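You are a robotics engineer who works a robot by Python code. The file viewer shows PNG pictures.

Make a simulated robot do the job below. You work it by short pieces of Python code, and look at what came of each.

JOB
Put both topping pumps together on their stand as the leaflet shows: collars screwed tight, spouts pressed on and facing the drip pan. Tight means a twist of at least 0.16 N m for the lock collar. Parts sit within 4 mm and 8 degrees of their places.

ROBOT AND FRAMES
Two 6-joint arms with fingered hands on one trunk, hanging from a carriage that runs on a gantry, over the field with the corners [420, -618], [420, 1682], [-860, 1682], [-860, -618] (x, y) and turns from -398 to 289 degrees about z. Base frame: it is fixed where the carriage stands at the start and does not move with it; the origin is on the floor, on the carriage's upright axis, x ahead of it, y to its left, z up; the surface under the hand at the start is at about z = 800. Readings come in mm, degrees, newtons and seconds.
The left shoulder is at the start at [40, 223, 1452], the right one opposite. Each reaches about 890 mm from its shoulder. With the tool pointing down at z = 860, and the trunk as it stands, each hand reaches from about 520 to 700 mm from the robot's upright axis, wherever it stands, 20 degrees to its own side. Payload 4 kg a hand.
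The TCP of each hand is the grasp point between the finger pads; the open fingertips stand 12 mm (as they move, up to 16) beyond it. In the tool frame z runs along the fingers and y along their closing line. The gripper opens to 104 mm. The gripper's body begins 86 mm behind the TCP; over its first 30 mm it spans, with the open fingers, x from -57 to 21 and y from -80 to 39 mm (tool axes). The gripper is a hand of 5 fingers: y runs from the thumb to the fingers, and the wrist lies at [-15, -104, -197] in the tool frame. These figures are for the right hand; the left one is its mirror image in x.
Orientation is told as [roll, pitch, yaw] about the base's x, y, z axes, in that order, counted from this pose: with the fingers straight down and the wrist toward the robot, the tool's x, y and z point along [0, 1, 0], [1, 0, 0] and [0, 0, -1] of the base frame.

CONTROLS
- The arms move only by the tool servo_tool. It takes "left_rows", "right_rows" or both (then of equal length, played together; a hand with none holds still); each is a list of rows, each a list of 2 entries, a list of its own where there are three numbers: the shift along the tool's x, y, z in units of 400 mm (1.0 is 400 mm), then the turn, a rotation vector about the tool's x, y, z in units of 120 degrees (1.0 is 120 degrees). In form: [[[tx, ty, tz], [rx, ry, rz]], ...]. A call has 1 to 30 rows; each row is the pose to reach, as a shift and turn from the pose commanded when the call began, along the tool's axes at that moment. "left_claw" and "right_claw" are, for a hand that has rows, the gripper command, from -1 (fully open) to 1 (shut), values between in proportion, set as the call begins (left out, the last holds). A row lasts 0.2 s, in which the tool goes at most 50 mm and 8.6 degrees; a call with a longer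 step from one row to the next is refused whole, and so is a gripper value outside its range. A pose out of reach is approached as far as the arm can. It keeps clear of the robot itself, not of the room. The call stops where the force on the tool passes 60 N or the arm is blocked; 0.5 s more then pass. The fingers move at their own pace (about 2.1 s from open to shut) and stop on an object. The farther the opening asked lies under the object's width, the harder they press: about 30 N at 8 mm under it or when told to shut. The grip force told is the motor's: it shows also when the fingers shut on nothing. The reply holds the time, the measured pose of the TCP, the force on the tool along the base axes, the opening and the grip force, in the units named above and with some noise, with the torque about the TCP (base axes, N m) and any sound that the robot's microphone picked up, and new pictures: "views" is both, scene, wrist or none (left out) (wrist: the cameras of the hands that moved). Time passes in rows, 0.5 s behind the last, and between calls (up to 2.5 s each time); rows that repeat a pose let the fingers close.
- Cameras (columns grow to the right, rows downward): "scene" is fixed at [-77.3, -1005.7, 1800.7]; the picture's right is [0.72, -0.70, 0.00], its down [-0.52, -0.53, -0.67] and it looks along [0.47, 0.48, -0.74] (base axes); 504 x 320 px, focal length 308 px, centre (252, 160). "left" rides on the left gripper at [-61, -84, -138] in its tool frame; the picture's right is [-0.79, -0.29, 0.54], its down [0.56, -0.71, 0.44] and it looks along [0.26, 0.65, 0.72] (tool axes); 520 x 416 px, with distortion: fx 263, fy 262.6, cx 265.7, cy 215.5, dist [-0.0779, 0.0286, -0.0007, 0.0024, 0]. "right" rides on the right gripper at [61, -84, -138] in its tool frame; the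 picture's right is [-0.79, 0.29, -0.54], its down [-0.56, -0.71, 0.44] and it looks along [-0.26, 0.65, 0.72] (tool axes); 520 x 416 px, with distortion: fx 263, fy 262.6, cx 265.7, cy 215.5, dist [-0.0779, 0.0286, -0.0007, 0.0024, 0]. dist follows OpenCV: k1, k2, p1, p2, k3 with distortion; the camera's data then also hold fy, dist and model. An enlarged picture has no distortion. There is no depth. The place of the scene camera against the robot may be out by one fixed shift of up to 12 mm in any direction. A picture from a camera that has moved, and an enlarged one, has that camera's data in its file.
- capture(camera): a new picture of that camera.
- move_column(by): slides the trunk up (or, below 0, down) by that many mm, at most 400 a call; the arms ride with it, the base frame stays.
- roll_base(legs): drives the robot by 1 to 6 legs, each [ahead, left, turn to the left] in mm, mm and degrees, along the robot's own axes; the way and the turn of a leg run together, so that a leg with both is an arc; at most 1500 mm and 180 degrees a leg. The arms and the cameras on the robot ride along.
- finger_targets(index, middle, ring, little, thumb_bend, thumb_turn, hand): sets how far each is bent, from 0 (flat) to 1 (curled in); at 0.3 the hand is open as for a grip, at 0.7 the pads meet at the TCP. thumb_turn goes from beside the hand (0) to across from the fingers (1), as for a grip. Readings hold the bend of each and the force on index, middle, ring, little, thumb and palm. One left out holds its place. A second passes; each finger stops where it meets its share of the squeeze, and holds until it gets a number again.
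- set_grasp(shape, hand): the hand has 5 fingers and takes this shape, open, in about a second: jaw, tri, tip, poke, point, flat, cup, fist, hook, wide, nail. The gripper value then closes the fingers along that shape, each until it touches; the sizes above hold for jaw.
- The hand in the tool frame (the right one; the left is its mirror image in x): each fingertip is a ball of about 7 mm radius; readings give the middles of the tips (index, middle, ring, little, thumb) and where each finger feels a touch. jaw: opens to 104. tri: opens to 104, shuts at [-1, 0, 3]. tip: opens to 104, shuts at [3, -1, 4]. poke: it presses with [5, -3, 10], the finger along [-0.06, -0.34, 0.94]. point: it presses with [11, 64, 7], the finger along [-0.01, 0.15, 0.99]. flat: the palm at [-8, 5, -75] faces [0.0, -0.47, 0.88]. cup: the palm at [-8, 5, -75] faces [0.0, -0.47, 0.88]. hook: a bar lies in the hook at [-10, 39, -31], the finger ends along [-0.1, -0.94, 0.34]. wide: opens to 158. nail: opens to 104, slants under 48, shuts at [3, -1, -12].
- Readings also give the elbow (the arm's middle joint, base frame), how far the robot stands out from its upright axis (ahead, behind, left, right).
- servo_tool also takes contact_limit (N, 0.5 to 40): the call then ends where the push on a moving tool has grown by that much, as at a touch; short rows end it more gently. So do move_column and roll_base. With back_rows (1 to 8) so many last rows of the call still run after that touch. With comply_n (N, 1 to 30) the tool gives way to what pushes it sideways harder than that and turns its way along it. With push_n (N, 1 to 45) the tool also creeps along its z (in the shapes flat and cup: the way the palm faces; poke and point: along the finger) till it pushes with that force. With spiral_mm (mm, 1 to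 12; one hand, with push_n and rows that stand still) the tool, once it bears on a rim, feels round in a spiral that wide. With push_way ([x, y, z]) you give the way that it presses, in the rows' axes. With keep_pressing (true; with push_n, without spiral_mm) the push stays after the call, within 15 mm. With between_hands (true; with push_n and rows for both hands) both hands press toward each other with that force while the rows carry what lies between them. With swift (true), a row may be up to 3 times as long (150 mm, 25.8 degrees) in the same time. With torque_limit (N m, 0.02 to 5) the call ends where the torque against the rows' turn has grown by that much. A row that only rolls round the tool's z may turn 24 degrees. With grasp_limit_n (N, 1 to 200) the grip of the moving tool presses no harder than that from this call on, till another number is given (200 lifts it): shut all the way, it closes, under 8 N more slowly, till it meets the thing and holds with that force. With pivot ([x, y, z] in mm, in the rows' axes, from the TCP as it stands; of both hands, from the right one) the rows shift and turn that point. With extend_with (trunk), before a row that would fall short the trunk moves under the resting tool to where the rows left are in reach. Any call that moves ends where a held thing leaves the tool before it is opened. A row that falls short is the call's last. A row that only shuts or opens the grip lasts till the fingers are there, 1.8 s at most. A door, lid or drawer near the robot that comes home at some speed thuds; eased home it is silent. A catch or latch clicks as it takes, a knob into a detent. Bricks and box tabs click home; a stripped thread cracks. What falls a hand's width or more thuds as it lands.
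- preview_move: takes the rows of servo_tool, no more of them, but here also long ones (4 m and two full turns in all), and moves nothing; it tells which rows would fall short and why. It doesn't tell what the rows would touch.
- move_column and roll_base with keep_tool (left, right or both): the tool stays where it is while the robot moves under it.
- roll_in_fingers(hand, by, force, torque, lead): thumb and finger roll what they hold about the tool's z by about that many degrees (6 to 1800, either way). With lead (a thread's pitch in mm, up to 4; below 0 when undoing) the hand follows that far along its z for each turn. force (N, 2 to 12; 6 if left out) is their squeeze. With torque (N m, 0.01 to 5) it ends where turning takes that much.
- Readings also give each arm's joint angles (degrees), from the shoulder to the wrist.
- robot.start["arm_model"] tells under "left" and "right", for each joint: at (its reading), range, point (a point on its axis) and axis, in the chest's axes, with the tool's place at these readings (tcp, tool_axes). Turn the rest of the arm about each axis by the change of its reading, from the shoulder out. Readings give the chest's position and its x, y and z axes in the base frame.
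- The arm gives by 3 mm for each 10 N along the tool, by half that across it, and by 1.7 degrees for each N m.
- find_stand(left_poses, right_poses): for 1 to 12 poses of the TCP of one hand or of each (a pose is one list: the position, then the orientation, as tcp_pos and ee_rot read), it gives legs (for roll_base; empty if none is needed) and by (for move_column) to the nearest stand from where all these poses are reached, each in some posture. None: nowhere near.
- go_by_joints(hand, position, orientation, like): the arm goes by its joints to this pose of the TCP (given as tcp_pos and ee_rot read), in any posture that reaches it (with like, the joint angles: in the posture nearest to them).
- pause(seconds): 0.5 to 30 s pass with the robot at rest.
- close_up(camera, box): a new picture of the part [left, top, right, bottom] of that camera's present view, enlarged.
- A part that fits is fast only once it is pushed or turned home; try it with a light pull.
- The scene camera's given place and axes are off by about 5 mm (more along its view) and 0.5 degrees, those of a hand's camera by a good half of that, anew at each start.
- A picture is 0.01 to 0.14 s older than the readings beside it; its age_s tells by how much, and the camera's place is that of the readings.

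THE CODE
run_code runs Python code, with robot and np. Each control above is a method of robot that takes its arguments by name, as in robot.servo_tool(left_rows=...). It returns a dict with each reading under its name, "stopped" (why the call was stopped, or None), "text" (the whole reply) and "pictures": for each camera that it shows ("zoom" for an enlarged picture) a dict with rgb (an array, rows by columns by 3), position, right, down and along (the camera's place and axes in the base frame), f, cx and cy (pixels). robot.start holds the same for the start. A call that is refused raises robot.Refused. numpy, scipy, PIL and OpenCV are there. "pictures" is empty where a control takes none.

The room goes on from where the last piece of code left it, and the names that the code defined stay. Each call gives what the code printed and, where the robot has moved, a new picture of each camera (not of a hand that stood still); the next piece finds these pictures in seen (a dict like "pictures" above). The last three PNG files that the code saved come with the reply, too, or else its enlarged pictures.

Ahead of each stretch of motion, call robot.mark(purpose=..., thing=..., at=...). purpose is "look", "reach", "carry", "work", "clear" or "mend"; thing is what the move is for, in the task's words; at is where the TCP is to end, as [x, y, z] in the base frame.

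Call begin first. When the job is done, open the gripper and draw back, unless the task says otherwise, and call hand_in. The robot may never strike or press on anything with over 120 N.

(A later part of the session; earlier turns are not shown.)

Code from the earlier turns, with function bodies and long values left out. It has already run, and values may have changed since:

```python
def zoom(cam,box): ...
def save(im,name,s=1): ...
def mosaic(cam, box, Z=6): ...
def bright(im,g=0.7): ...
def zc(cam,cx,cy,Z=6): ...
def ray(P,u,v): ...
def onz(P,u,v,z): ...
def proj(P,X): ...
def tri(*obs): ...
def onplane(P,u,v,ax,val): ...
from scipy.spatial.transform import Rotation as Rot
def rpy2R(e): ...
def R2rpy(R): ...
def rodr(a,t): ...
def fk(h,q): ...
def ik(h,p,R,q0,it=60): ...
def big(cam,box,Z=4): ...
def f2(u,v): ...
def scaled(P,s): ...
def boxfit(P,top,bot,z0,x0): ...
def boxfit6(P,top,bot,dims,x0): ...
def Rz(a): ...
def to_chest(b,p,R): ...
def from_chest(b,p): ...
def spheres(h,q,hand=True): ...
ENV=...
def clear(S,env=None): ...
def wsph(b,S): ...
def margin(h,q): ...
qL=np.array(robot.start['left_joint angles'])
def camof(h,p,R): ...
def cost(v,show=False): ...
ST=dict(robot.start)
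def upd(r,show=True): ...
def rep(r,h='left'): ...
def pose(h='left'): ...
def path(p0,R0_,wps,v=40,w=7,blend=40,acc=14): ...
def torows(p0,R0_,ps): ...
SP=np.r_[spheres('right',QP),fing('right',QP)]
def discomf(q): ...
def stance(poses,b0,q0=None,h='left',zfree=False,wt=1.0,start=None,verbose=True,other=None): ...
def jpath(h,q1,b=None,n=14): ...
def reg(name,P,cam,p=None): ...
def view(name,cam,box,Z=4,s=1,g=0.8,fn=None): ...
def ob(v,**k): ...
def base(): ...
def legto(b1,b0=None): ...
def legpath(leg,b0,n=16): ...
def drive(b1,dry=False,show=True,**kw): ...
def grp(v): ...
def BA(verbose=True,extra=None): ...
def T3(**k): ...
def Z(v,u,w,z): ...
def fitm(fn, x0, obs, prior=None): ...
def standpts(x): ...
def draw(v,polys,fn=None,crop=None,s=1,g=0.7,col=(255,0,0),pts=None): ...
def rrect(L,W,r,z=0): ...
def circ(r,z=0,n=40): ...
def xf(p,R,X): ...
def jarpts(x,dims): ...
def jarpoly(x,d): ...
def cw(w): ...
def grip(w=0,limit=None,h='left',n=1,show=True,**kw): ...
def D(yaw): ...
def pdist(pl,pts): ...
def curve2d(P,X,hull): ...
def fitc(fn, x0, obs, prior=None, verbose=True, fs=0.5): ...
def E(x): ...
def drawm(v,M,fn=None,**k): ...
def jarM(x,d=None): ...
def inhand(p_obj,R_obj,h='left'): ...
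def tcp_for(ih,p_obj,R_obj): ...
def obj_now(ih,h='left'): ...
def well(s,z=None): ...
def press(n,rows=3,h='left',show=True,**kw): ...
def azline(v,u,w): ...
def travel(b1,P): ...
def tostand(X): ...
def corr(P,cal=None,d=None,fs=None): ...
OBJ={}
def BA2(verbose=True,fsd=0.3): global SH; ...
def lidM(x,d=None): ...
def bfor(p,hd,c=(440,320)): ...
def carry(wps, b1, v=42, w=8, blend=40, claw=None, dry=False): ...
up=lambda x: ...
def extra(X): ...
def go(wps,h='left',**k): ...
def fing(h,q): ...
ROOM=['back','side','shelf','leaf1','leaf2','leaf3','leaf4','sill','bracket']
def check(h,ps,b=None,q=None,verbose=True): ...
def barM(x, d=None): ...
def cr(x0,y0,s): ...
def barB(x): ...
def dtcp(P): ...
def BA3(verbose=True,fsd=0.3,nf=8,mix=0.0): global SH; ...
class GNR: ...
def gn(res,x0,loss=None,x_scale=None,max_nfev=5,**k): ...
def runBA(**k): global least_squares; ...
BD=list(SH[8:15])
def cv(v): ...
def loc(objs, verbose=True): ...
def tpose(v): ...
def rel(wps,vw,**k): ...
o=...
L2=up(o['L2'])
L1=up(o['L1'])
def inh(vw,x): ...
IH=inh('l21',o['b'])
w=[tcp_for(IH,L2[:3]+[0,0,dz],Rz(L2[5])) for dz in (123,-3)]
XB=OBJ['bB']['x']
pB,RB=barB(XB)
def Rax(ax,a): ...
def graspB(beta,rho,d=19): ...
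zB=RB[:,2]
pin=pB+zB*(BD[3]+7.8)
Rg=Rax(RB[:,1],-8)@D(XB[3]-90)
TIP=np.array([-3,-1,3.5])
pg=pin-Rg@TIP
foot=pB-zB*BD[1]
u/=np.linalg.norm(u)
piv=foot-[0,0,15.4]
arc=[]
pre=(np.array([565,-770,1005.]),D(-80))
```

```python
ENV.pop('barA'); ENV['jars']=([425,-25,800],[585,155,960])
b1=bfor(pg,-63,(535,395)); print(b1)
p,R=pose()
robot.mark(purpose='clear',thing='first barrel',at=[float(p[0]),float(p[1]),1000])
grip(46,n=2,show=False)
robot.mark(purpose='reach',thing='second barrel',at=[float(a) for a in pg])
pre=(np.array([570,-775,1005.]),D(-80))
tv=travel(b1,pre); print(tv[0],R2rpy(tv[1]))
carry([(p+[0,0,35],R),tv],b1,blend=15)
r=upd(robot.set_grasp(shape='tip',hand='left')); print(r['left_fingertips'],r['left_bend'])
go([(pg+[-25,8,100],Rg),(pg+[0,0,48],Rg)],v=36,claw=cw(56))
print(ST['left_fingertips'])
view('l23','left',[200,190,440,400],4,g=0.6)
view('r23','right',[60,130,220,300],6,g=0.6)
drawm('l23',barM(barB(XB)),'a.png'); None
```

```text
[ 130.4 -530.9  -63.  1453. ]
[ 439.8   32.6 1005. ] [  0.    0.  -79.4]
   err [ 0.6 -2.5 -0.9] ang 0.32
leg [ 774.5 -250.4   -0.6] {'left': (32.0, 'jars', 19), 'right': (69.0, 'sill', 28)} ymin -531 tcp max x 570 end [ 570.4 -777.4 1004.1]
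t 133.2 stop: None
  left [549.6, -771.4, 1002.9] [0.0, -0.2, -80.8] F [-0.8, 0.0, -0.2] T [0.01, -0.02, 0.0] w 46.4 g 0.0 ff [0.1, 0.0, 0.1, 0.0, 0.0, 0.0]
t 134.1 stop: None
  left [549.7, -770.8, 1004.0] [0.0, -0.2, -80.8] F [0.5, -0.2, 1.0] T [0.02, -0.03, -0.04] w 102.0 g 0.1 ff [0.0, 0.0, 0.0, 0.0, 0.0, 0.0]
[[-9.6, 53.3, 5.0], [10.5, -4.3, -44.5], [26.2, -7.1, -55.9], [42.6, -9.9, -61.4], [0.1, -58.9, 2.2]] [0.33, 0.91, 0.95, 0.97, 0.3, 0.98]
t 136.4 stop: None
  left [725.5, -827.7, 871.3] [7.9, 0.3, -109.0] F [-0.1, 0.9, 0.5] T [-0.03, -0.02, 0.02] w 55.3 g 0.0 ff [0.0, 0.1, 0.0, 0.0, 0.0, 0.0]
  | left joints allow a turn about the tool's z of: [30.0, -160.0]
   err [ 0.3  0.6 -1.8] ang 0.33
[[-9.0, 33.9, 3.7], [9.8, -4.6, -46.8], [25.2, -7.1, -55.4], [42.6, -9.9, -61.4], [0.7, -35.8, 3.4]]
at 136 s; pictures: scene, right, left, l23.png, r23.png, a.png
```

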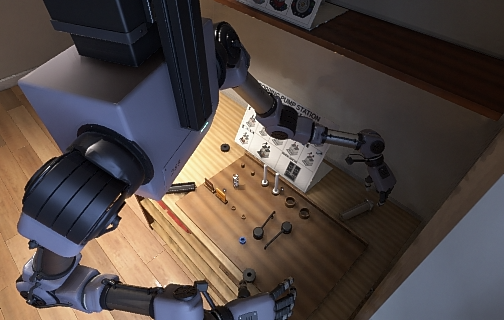

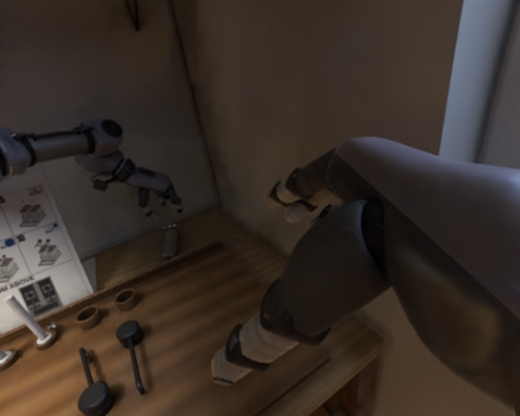

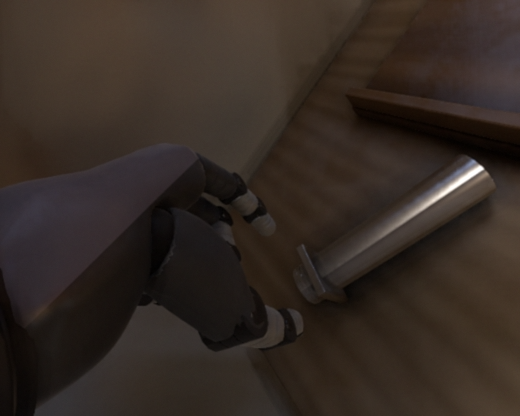

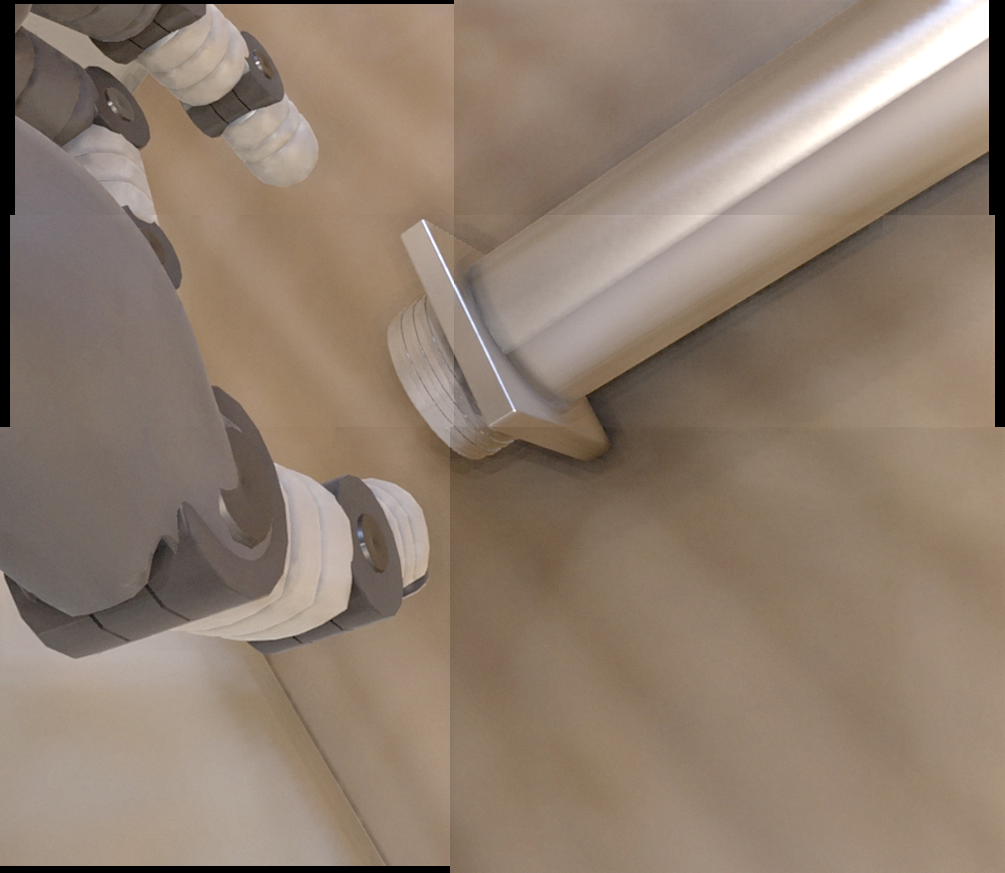

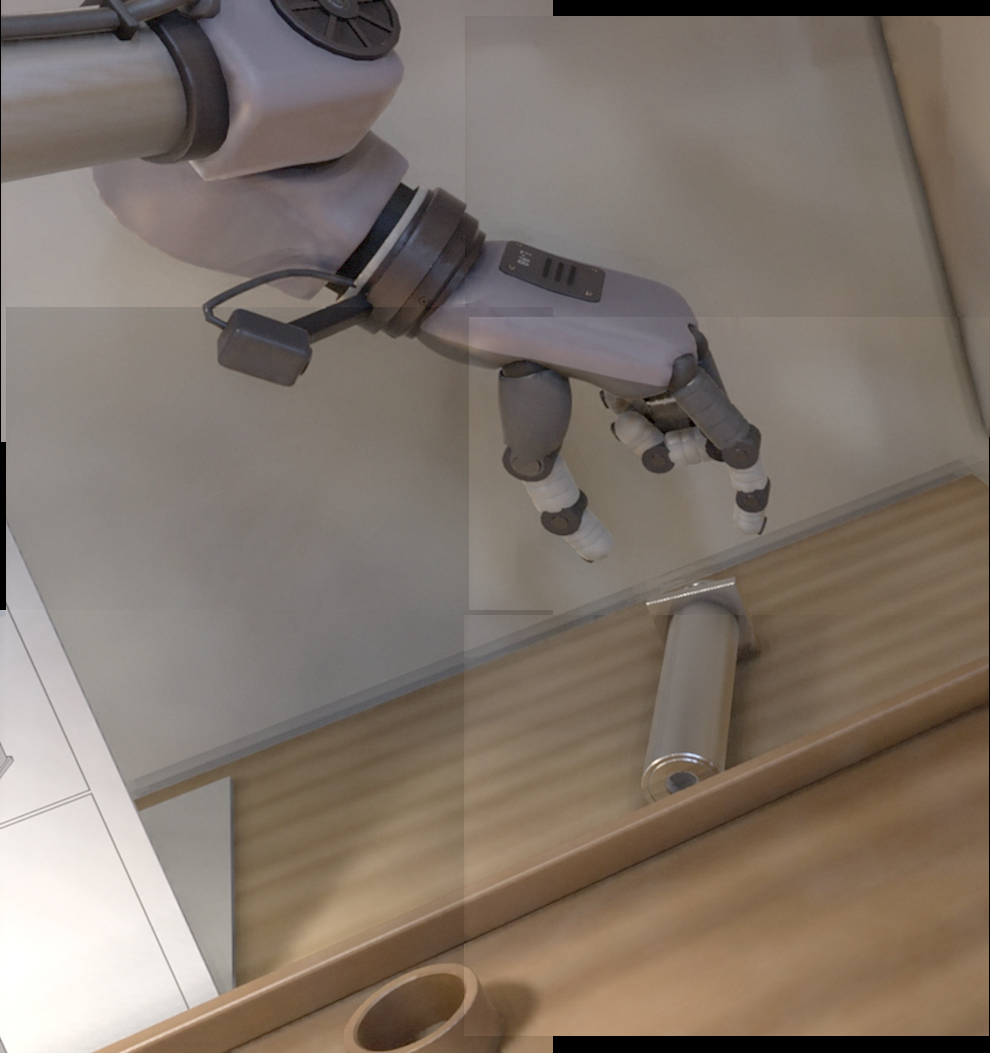

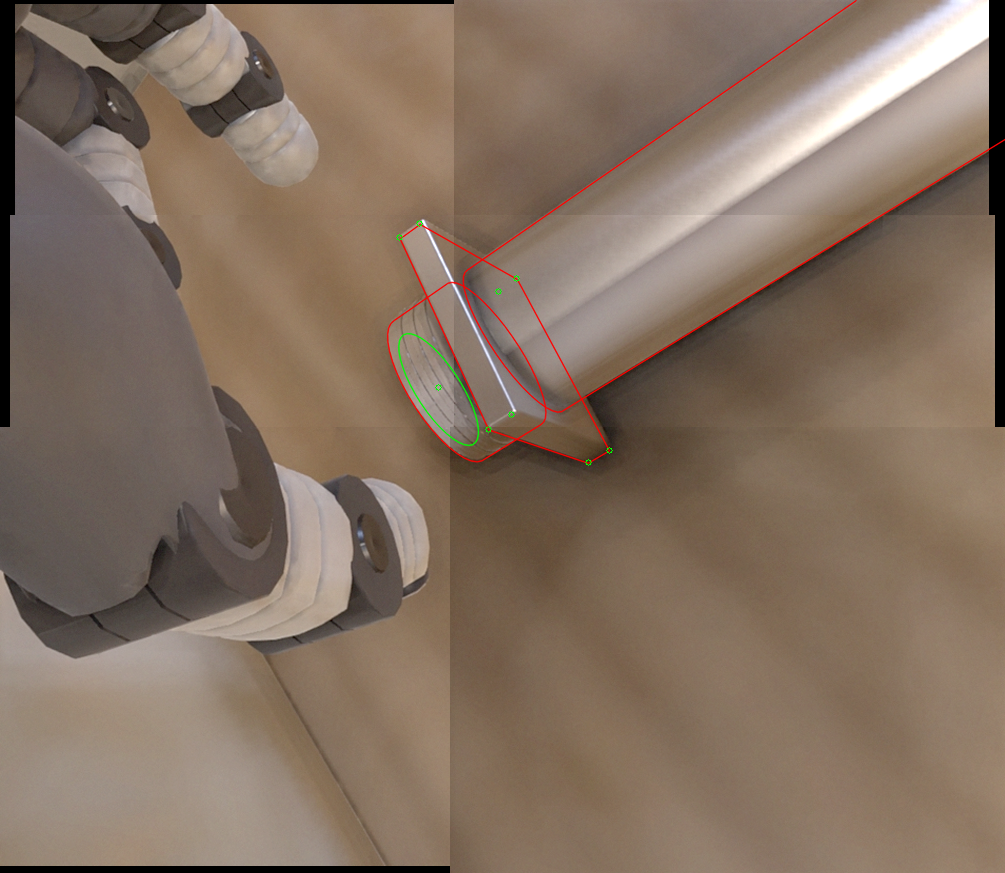

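```python
o23=[('l23','Pbmm',(424,219)),('l23','Pmm',(401,235)),('l23','Pbmp',(515,410)),('l23','Pmp',(491,426)),('l23','Ht',[(500,245),(800,38),(600,388),(950,174)]),('l23','Hn',[(387,340),(420,420),(472,459)]),('r23','Pbmp',(646,605)),('r23','Pbmm',(734,581)),('r23','Ht',[(660,670),(643,770),(735,660)])]
o=loc(dict(b=dict(fn=lambda x:barM(barB(x)),x=XB,obs=o23,sd=[1,1,.5,.3,.2]))); XB=o['b']; pB,RB=barB(XB)
zB=RB[:,2]; pin=pB+zB*(BD[3]+7.6)
Rg=Rax(RB[:,1],-6)@D(XB[3]-90+10); TIP=np.array([-3.5,-0.8,3.6]); pg=pin-Rg@TIP
rel([(pg+[0,0,22],Rg)],'l23',v=20,claw=cw(48),show=False)
off=pose()[0]-(pg+[0,0,22])
r=go([(pg,Rg)],v=8,acc=6,contact_limit=2)
r=grip(0,7,n=10); print(r['left_fingertips'])
view('l24','left',[200,190,440,400],4,g=0.6)
drawm('l24',barM(barB(XB)),'a.png'); None
```

```text
big res b l23 Hn [-0.4 -1.2 -0.2]
b [710.81, -822.19, 820.92, -19.19, 2.26] sd [0.63, 0.59, 0.46, 0.17, 0.19]
   err [-0.5 -1.   1.8] ang 0.28
t 138.8 stop: None
  left [726.3, -825.9, 826.1] [5.9, -0.9, -99.1] F [-0.1, -0.2, 0.3] T [0.01, 0.01, -0.03] w 48.1 g 0.3 ff [0.0, 0.0, 0.0, 0.1, 0.0, 0.0]
  | left joints allow a turn about the tool's z of: [10.0, -120.0]
   err [0.8 1.6 0.7] ang 0.20
t 141.8 stop: None
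  left [726.2, -825.8, 826.1] [5.9, -0.9, -99.1] F [-0.7, -0.5, -0.4] T [0.04, 0.04, 0.05] w 28.1 g 6.6 ff [6.3, 0.0, 0.0, 0.0, 6.0, 0.1]
  | left_touch: [[-6.0, 13.7, 3.4], -, -, -, [-0.8, -16.8, 4.7]]
  | left joints allow a turn about the tool's z of: [10.0, -120.0]
[[-6.7, 17.8, 4.0], [10.1, -2.2, -58.8], [26.9, -5.1, -64.8], [43.2, -7.7, -70.2], [0.2, -22.6, 2.9]]
at 142 s; pictures: scene, left, l24.png, a.png
```

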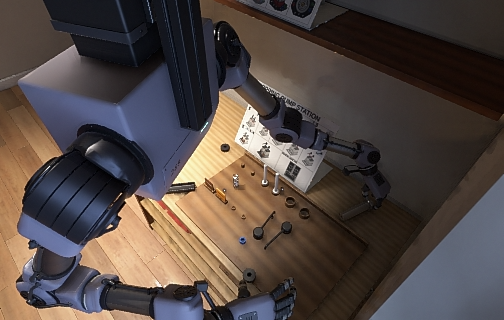

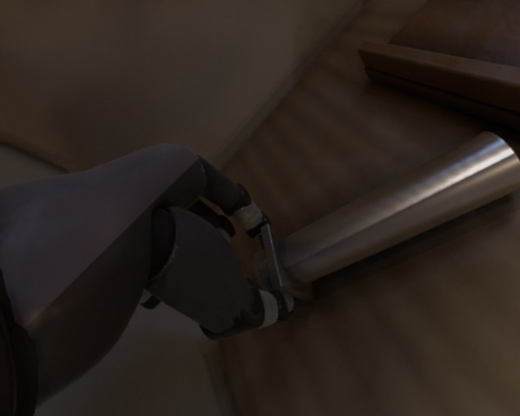

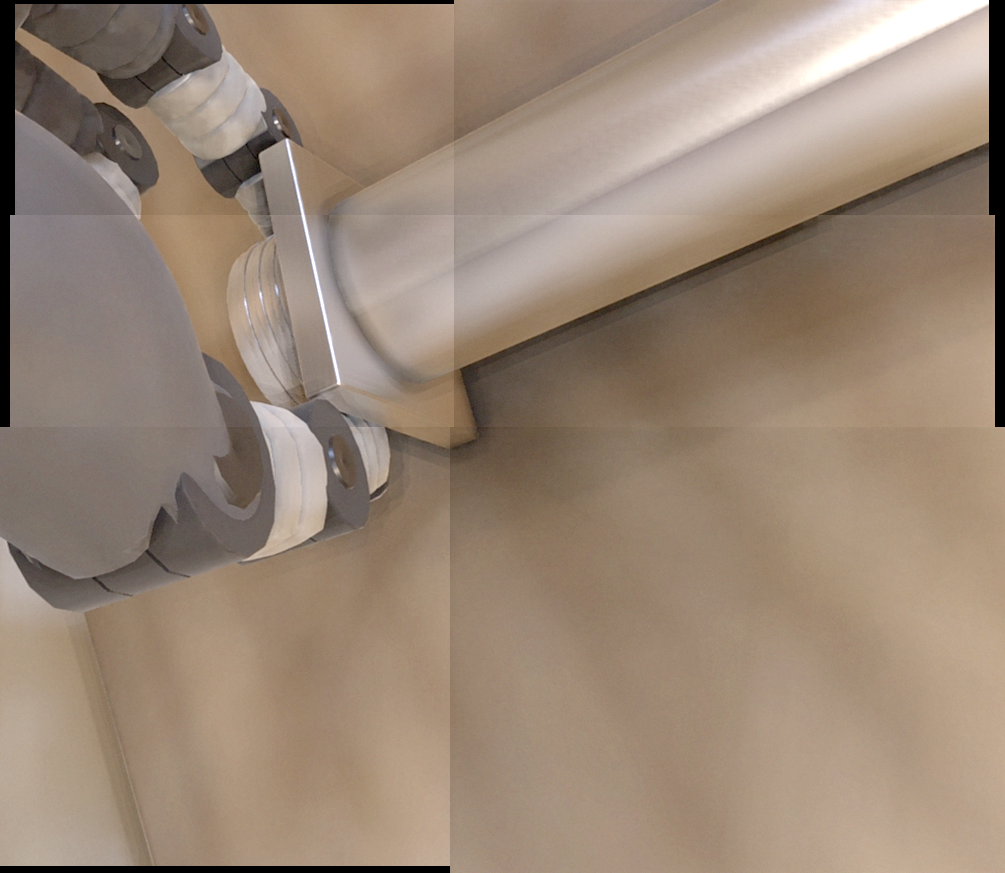

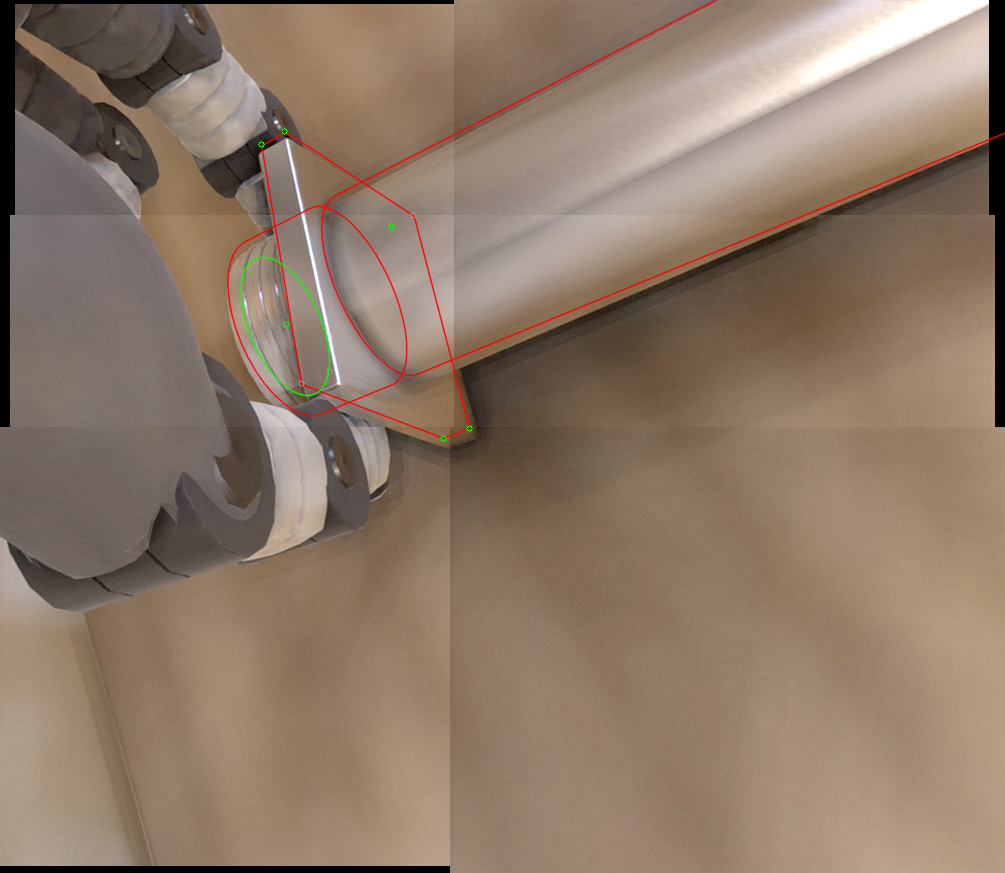

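```python
p,R=pose()
print((xf(p,R,[[-6,13.7,3.4],[-0.8,-16.8,4.7]])-pB)@RB)
TIP=np.array([-3.4,-1.5,4.0]); pin=p+R@TIP
foot=pB-zB*BD[1]; u=np.array([zB[0],zB[1],0]); u/=np.linalg.norm(u); piv=foot-[0,0,15.4]
def arcp(th):
    Q=Rax(np.cross(u,[0,0,1]),th); return (piv+Q@(pin-piv)-R@TIP,R)
robot.mark(purpose='carry',thing='second barrel',at=[490,107,957])
r=go([arcp(10),arcp(20),arcp(30)],v=14,acc=6,blend=10)
print(r['left_fingertips'])
view('l25','left',[200,150,520,400],3,g=0.6)
view('r25','right',[110,150,220,280],6,g=0.6)
```

```text
[[ -0.9 -12.9  12.6]
 [  0.3  18.1  12.5]]
t 143.7 stop: None
  left [698.9, -818.1, 887.7] [6.0, -0.9, -99.1] F [0.0, 0.0, -1.4] T [0.01, -0.02, 0.02] w 26.1 g 6.5 ff [5.8, 0.0, 0.0, 0.1, 5.6, 0.0]
  | left_touch: [[-7.9, 13.5, 2.9], -, -, -, [-0.8, -16.0, 3.8]]
  | left joints allow a turn about the tool's z of: [60.0, -170.0]
   err [-0.9 -1.5 -0.9] ang 0.10
[[-6.7, 17.8, 4.0], [10.1, -2.2, -58.8], [27.6, -3.7, -66.7], [42.9, -7.3, -70.3], [0.8, -22.0, 3.1]]
at 144 s; pictures: scene, left, l25.png, r25.png
```

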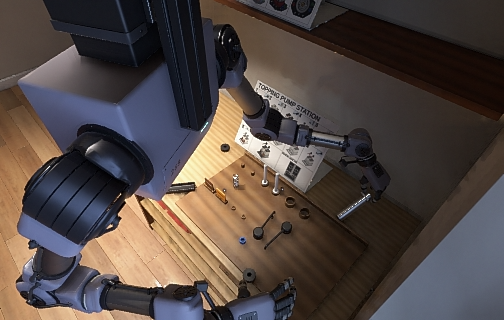

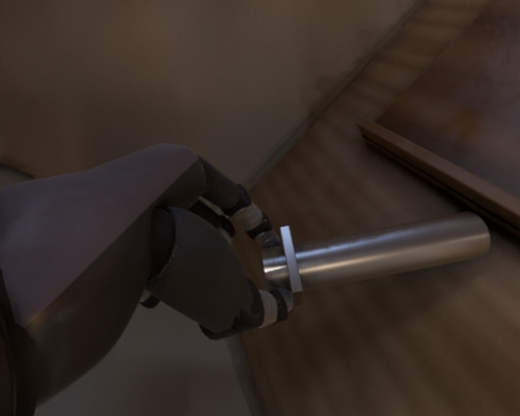

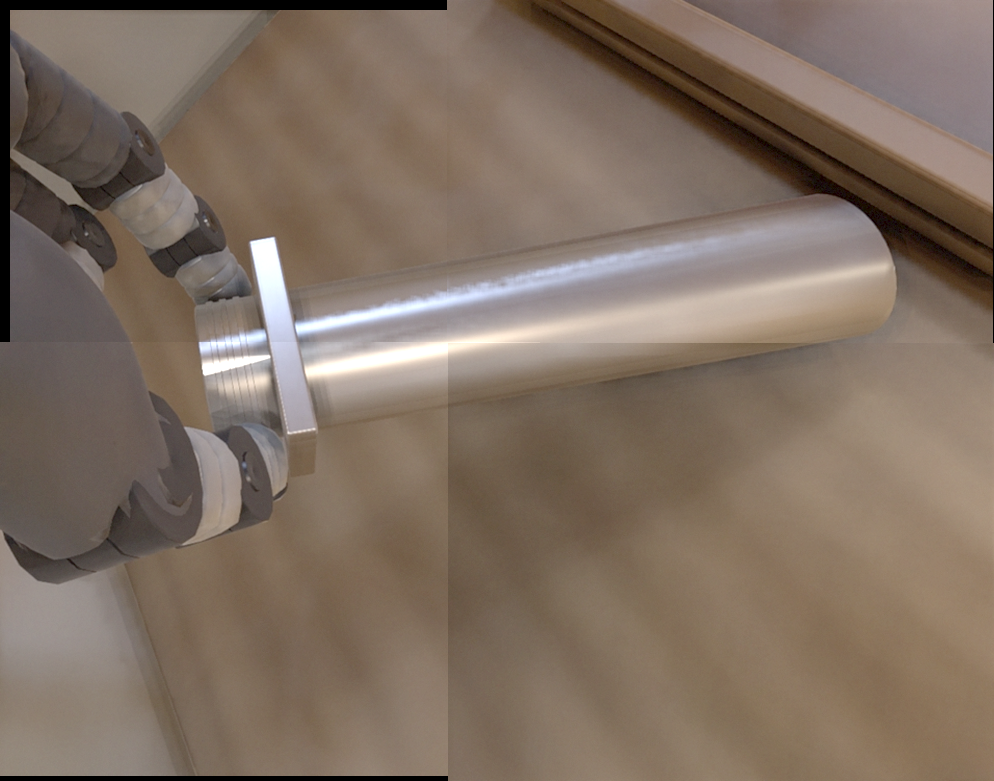

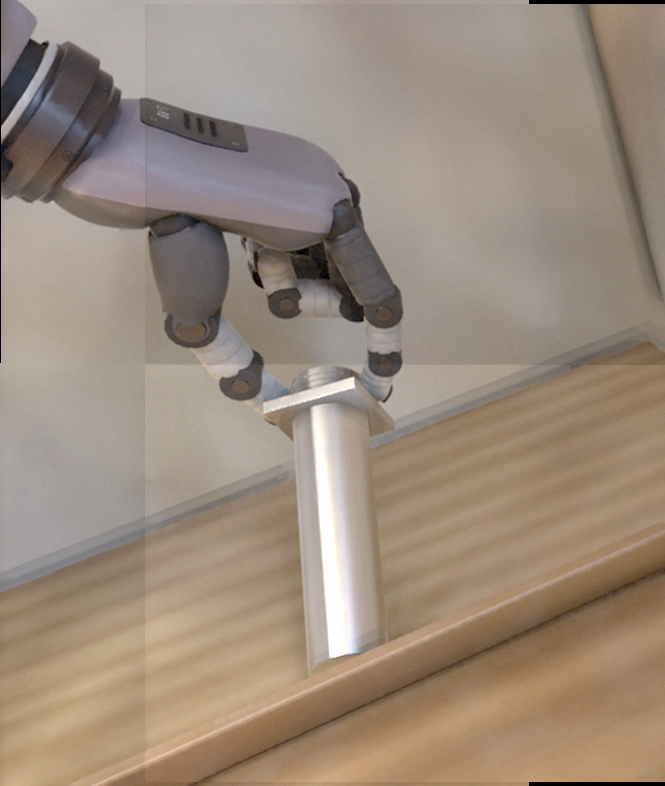

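```python
r=go([arcp(t) for t in (42,54,66,76,84)],v=16,acc=6,blend=12)
print(r['left_fingertips'])
view('l26','left',[200,180,460,400],3.5,g=0.6)
view('r26','right',[70,130,200,300],6,g=0.6)
```

```text
t 146.1 stop: None
  left [594.5, -781.2, 937.4] [5.9, -0.9, -99.1] F [-0.2, -0.1, -0.7] T [-0.01, -0.03, 0.0] w 26.2 g 6.9 ff [5.7, 0.0, 0.1, 0.0, 5.5, 0.1]
  | left_touch: [[-7.3, 12.6, 4.1], -, -, -, [-1.1, -15.6, 3.2]]
  | left joints allow a turn about the tool's z of: [80.0, -180.0]
   err [-1.6 -0.7  0.1] ang 0.00
[[-6.7, 17.8, 4.0], [10.1, -2.2, -58.8], [27.6, -3.7, -66.7], [42.9, -7.3, -70.3], [-1.3, -22.1, 3.3]]
at 146 s; pictures: scene, left, l26.png, r26.png
```

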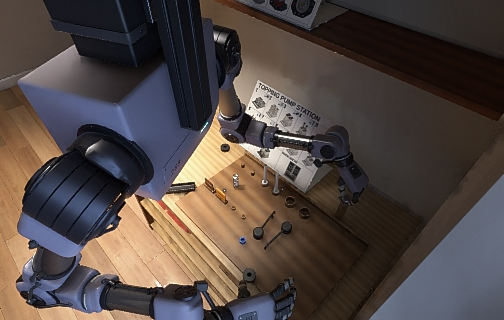

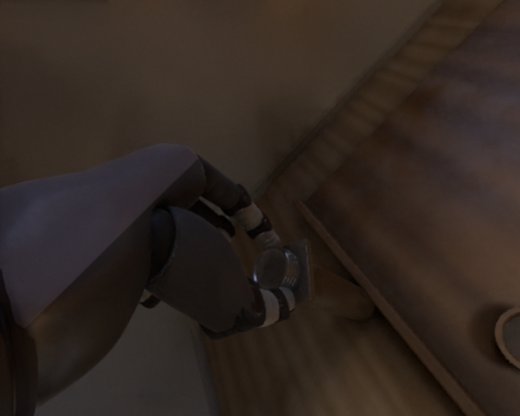

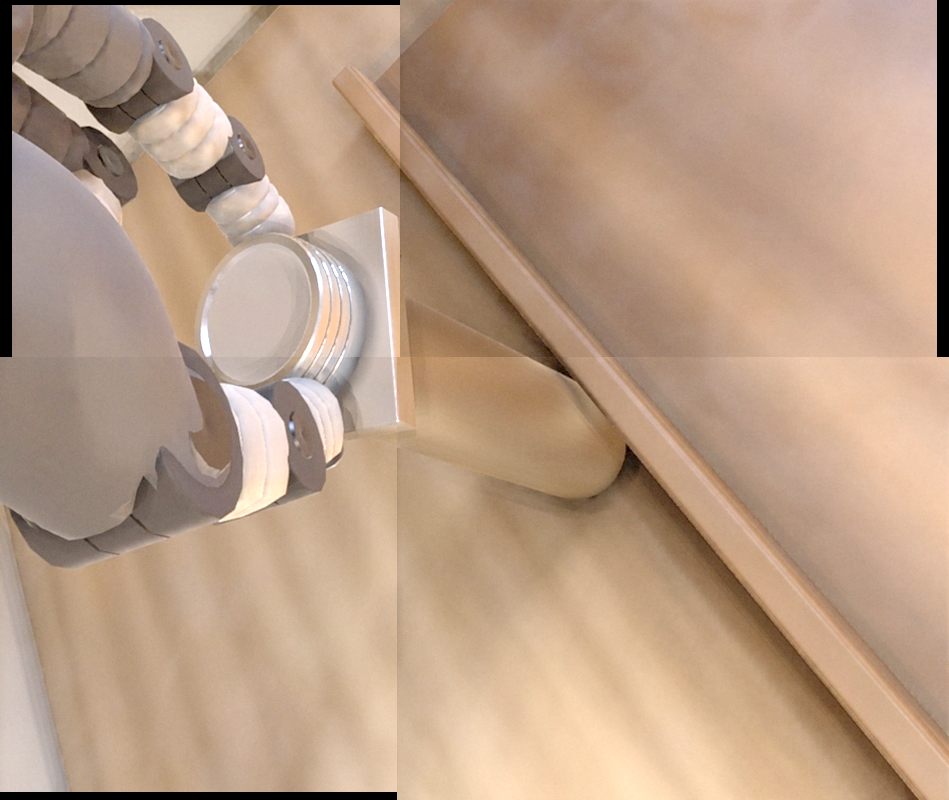

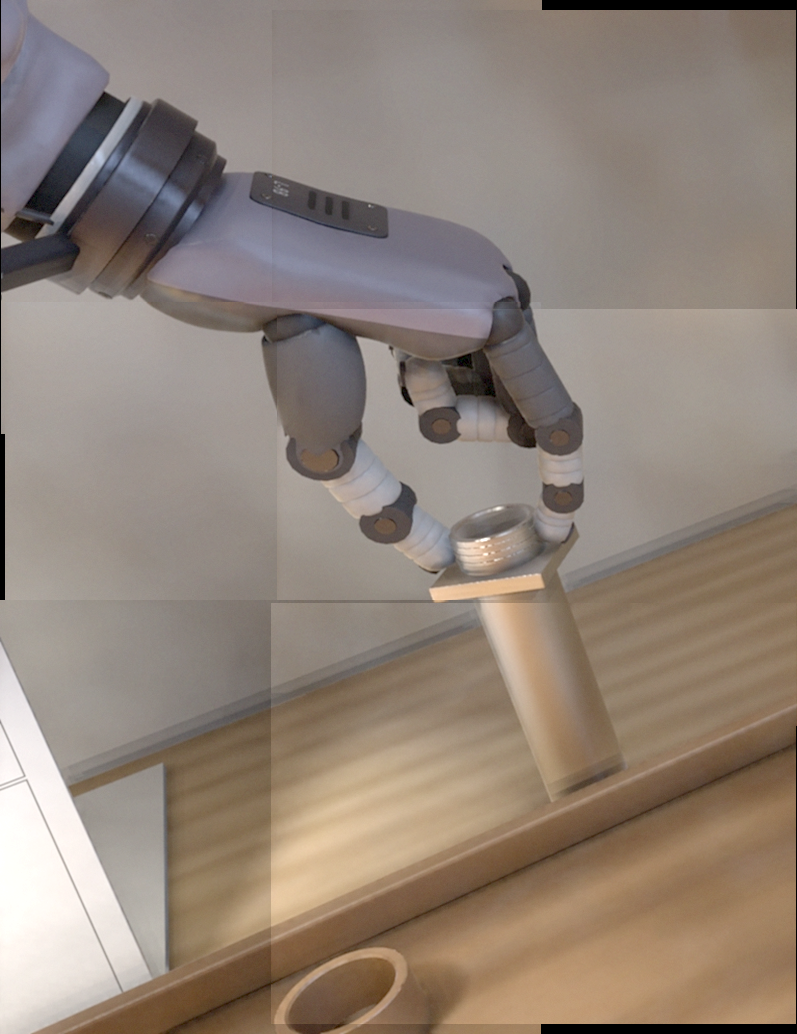

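```python
o26=[('l26','Pmm',(382,207)),('l26','Pmp',(397,424)),('l26','Pbmp',(416,432)),('l26','Ht',[(440,311),(550,367),(450,462),(560,497),(610,484),(626,452)]),('l26','Hn',[(275,233),(215,270),(196,325),(225,381)]),
('r26','Pmp',(430,588)),('r26','Pmm',(542,574)),('r26','Ppm',(574,527)),('r26','Ht',[(483,625),(548,790),(575,635),(622,755)])]
p,R=pose()
o=loc(dict(b=dict(fn=barM,x=np.r_[p[:2],921,0,5,-19],obs=o26))); IH=inh('l26',o['b']); print(IH[0],np.degrees(Rot.from_matrix(IH[1]).as_euler('xyz')), barM(o['b'])['Pbot'])
HELD=np.array([np.r_[IH[0]+IH[1]@[0,0,-d],r_] for d,r_ in [(0,28),(40,16),(80,16),(105,16)]])
tg=tcp_for(IH,L1[:3]+[0,0,130],Rz(L1[5])); print(tg[0],R2rpy(tg[1]))
bS=bfor(tg[0],-55,(460,330)); print(bS); check('left',[tg,(tg[0]-[0,0,130],tg[1])],b=bS,q=qL)
tv=travel(bS,(tg[0]+[-5,-15,30],tg[1])); print(tv[0],R2rpy(tv[1]))
go([(p+[4,0,70],R),tv],v=25,w=5,dry=True); None
```

```text
big res b l26 Hn [ 0.1 -0.  -0.1  1.9]
   big res b r26 Pmm [-1.1  0.3]
   big res b r26 Ppm [ 0.6 -1. ]
   big res b r26 Ht [0.2 0.5 2.1 0.4]
b [592.01, -778.39, 919.93, 1.25, 2.31, -30.06] sd [0.8, 0.72, 0.85, 0.19, 0.23, 0.56]
[-4.6 -2.2 17. ] [179.9  -8.2  21.1] [[ 589.2 -773.8  801.9]]
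[ 492.   107.2 1087.4] [  7.6  -2.9 -46.9]
[ -42.2  294.7  -55.  1453. ]
check left n 2 ikerr 0.0 margin 21 dq 33 j2min 4 clear (43.0, 'jars', 18) q [ -4.9   3.7   0.  105.4  -9.8 -62.2   8.9]
[ 604.1 -800.9 1117.4] [  7.6  -2.9 -55.9]
check left n 13 ikerr 0.2 margin 19 dq 6 j2min 2 clear (18.0, 'shelf', 13) q [  7.6   1.6   0.  124.4  -9.9 -93.    2.1]
every row is in reach
left fingertips at the last pose, as now bent (base frame): [[611.0, -818.0, 1113.0], [605.0, -794.0, 1177.0], [617.0, -783.0, 1186.0], [628.0, -772.0, 1192.0], [593.0, -782.0, 1113.0]]
at 146 s; pictures: scene
```

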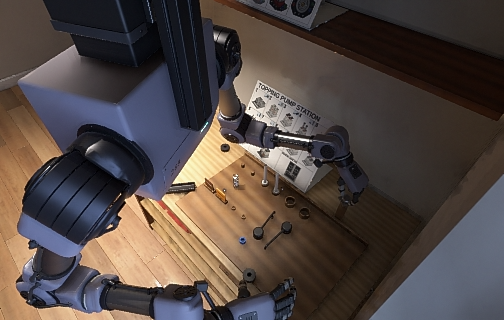

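```python
bS=bfor(tg[0],-58,(480,350)); print(bS); check('left',[tg,(tg[0]-[0,0,130],tg[1])],b=bS,q=qL)
tv=travel(bS,(tg[0]+[-45,0,14],tg[1])); print(tv[0],R2rpy(tv[1]))
go([(p+[4,0,70],R),tv],v=25,w=5)
print(ST['left_fingertips'])
drive(bS)
go([tg],v=15)
view('l27','left',[220,200,440,400],4)
view('r27','right',[70,100,190,270],6,1.3)
view('s27','scene',[140,40,224,120],6,2,1.0)
```

```text
[ -59.2  328.8  -58.  1453. ]
check left n 2 ikerr 0.0 margin 25 dq 30 j2min 6 clear (43.0, 'jars', 18) q [ -1.3   6.1   0.  101.1  -9.6 -62.2  12.6]
[ 593.4 -791.3 1101.4] [  7.6  -2.9 -52.9]
t 149.4 stop: None
  left [595.5, -791.5, 1101.6] [7.5, -2.8, -52.9] F [1.2, 0.3, -1.7] T [0.02, 0.01, -0.01] w 26.1 g 7.2 ff [5.8, 0.0, 0.1, 0.1, 5.7, 0.0]
  | left_touch: [[-7.5, 12.8, 4.5], -, -, -, [-1.0, -16.2, 3.0]]
  | left joints allow a turn about the tool's z of: [100.0, -20.0]
   err [ 2.1 -0.2  0.2] ang 0.16
[[-6.7, 17.8, 4.0], [10.1, -2.2, -58.8], [27.6, -3.7, -66.7], [42.9, -7.3, -70.3], [0.9, -21.8, 2.9]]
leg [-824.4  258.7    6.1] {'left': (3.0, 'jars', 31), 'right': (78.0, 'sill', 28)} ymin -517 tcp max x 595 end [ 449.   107.2 1101.6]
Traceback (most recent call last):
  File "code84", line 5, in <module>
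    drive(bS)
    ~~~~~^^^^
  File "code23", line 28, in drive
    if min(c[0] for c in cl.values())<15: raise Exception('unsafe drive')
                                          ^^^^^^^^^^^^^^^^^^^^^^^^^^^^^^^
Exception: unsafe drive
at 149 s; pictures: scene, left
```

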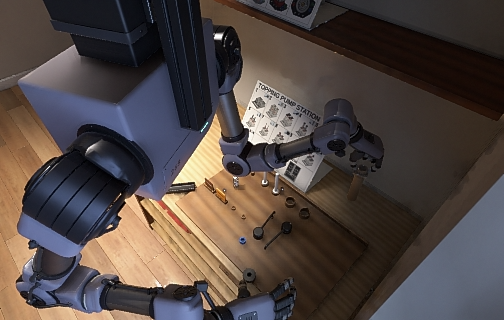

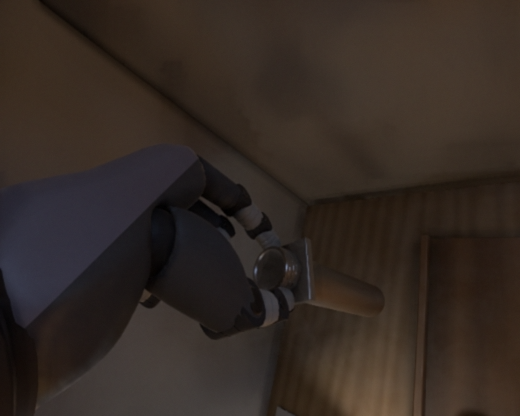

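```python
ENV['jars']=([425,-25,800],[585,155,945]); ENV['neck2']=([507,7,900],[539,39,959])
drive(bS)
go([tg],v=15)
view('l27','left',[220,200,440,400],4)
view('r27','right',[70,100,190,270],6,1.3)
view('s27','scene',[140,40,224,120],6,2,1.0)
```

```text
leg [-824.4  258.7    6.1] {'left': (18.0, 'jars', 31), 'right': (78.0, 'sill', 28)} ymin -517 tcp max x 595 end [ 449.   107.2 1101.6]
t 154.1 stop: None
  left [455.0, 98.6, 1100.1] [7.5, -2.8, -47.3] F [-0.5, 1.1, -1.3] T [0.02, 0.0, 0.0] w 26.1 g 6.8 ff [5.8, 0.1, 0.0, 0.0, 5.9, 0.0]
  | left_touch: [[-6.9, 13.4, 3.9], -, -, -, [-1.8, -16.1, 3.0]]
t 155.3 stop: None
  left [491.2, 106.9, 1087.7] [7.4, -2.6, -46.9] F [0.3, -1.2, -1.1] T [-0.03, -0.01, -0.03] w 26.1 g 7.5 ff [5.8, 0.0, 0.0, 0.0, 5.8, 0.0]
  | left_touch: [[-6.7, 13.3, 3.8], -, -, -, [-1.5, -16.1, 2.5]]
  | left joints allow a turn about the tool's z of: [100.0, -90.0]
   err [-0.8 -0.3  0.3] ang 0.36
at 155 s; pictures: scene, right, left, l27.png, r27.png, s27.png
```

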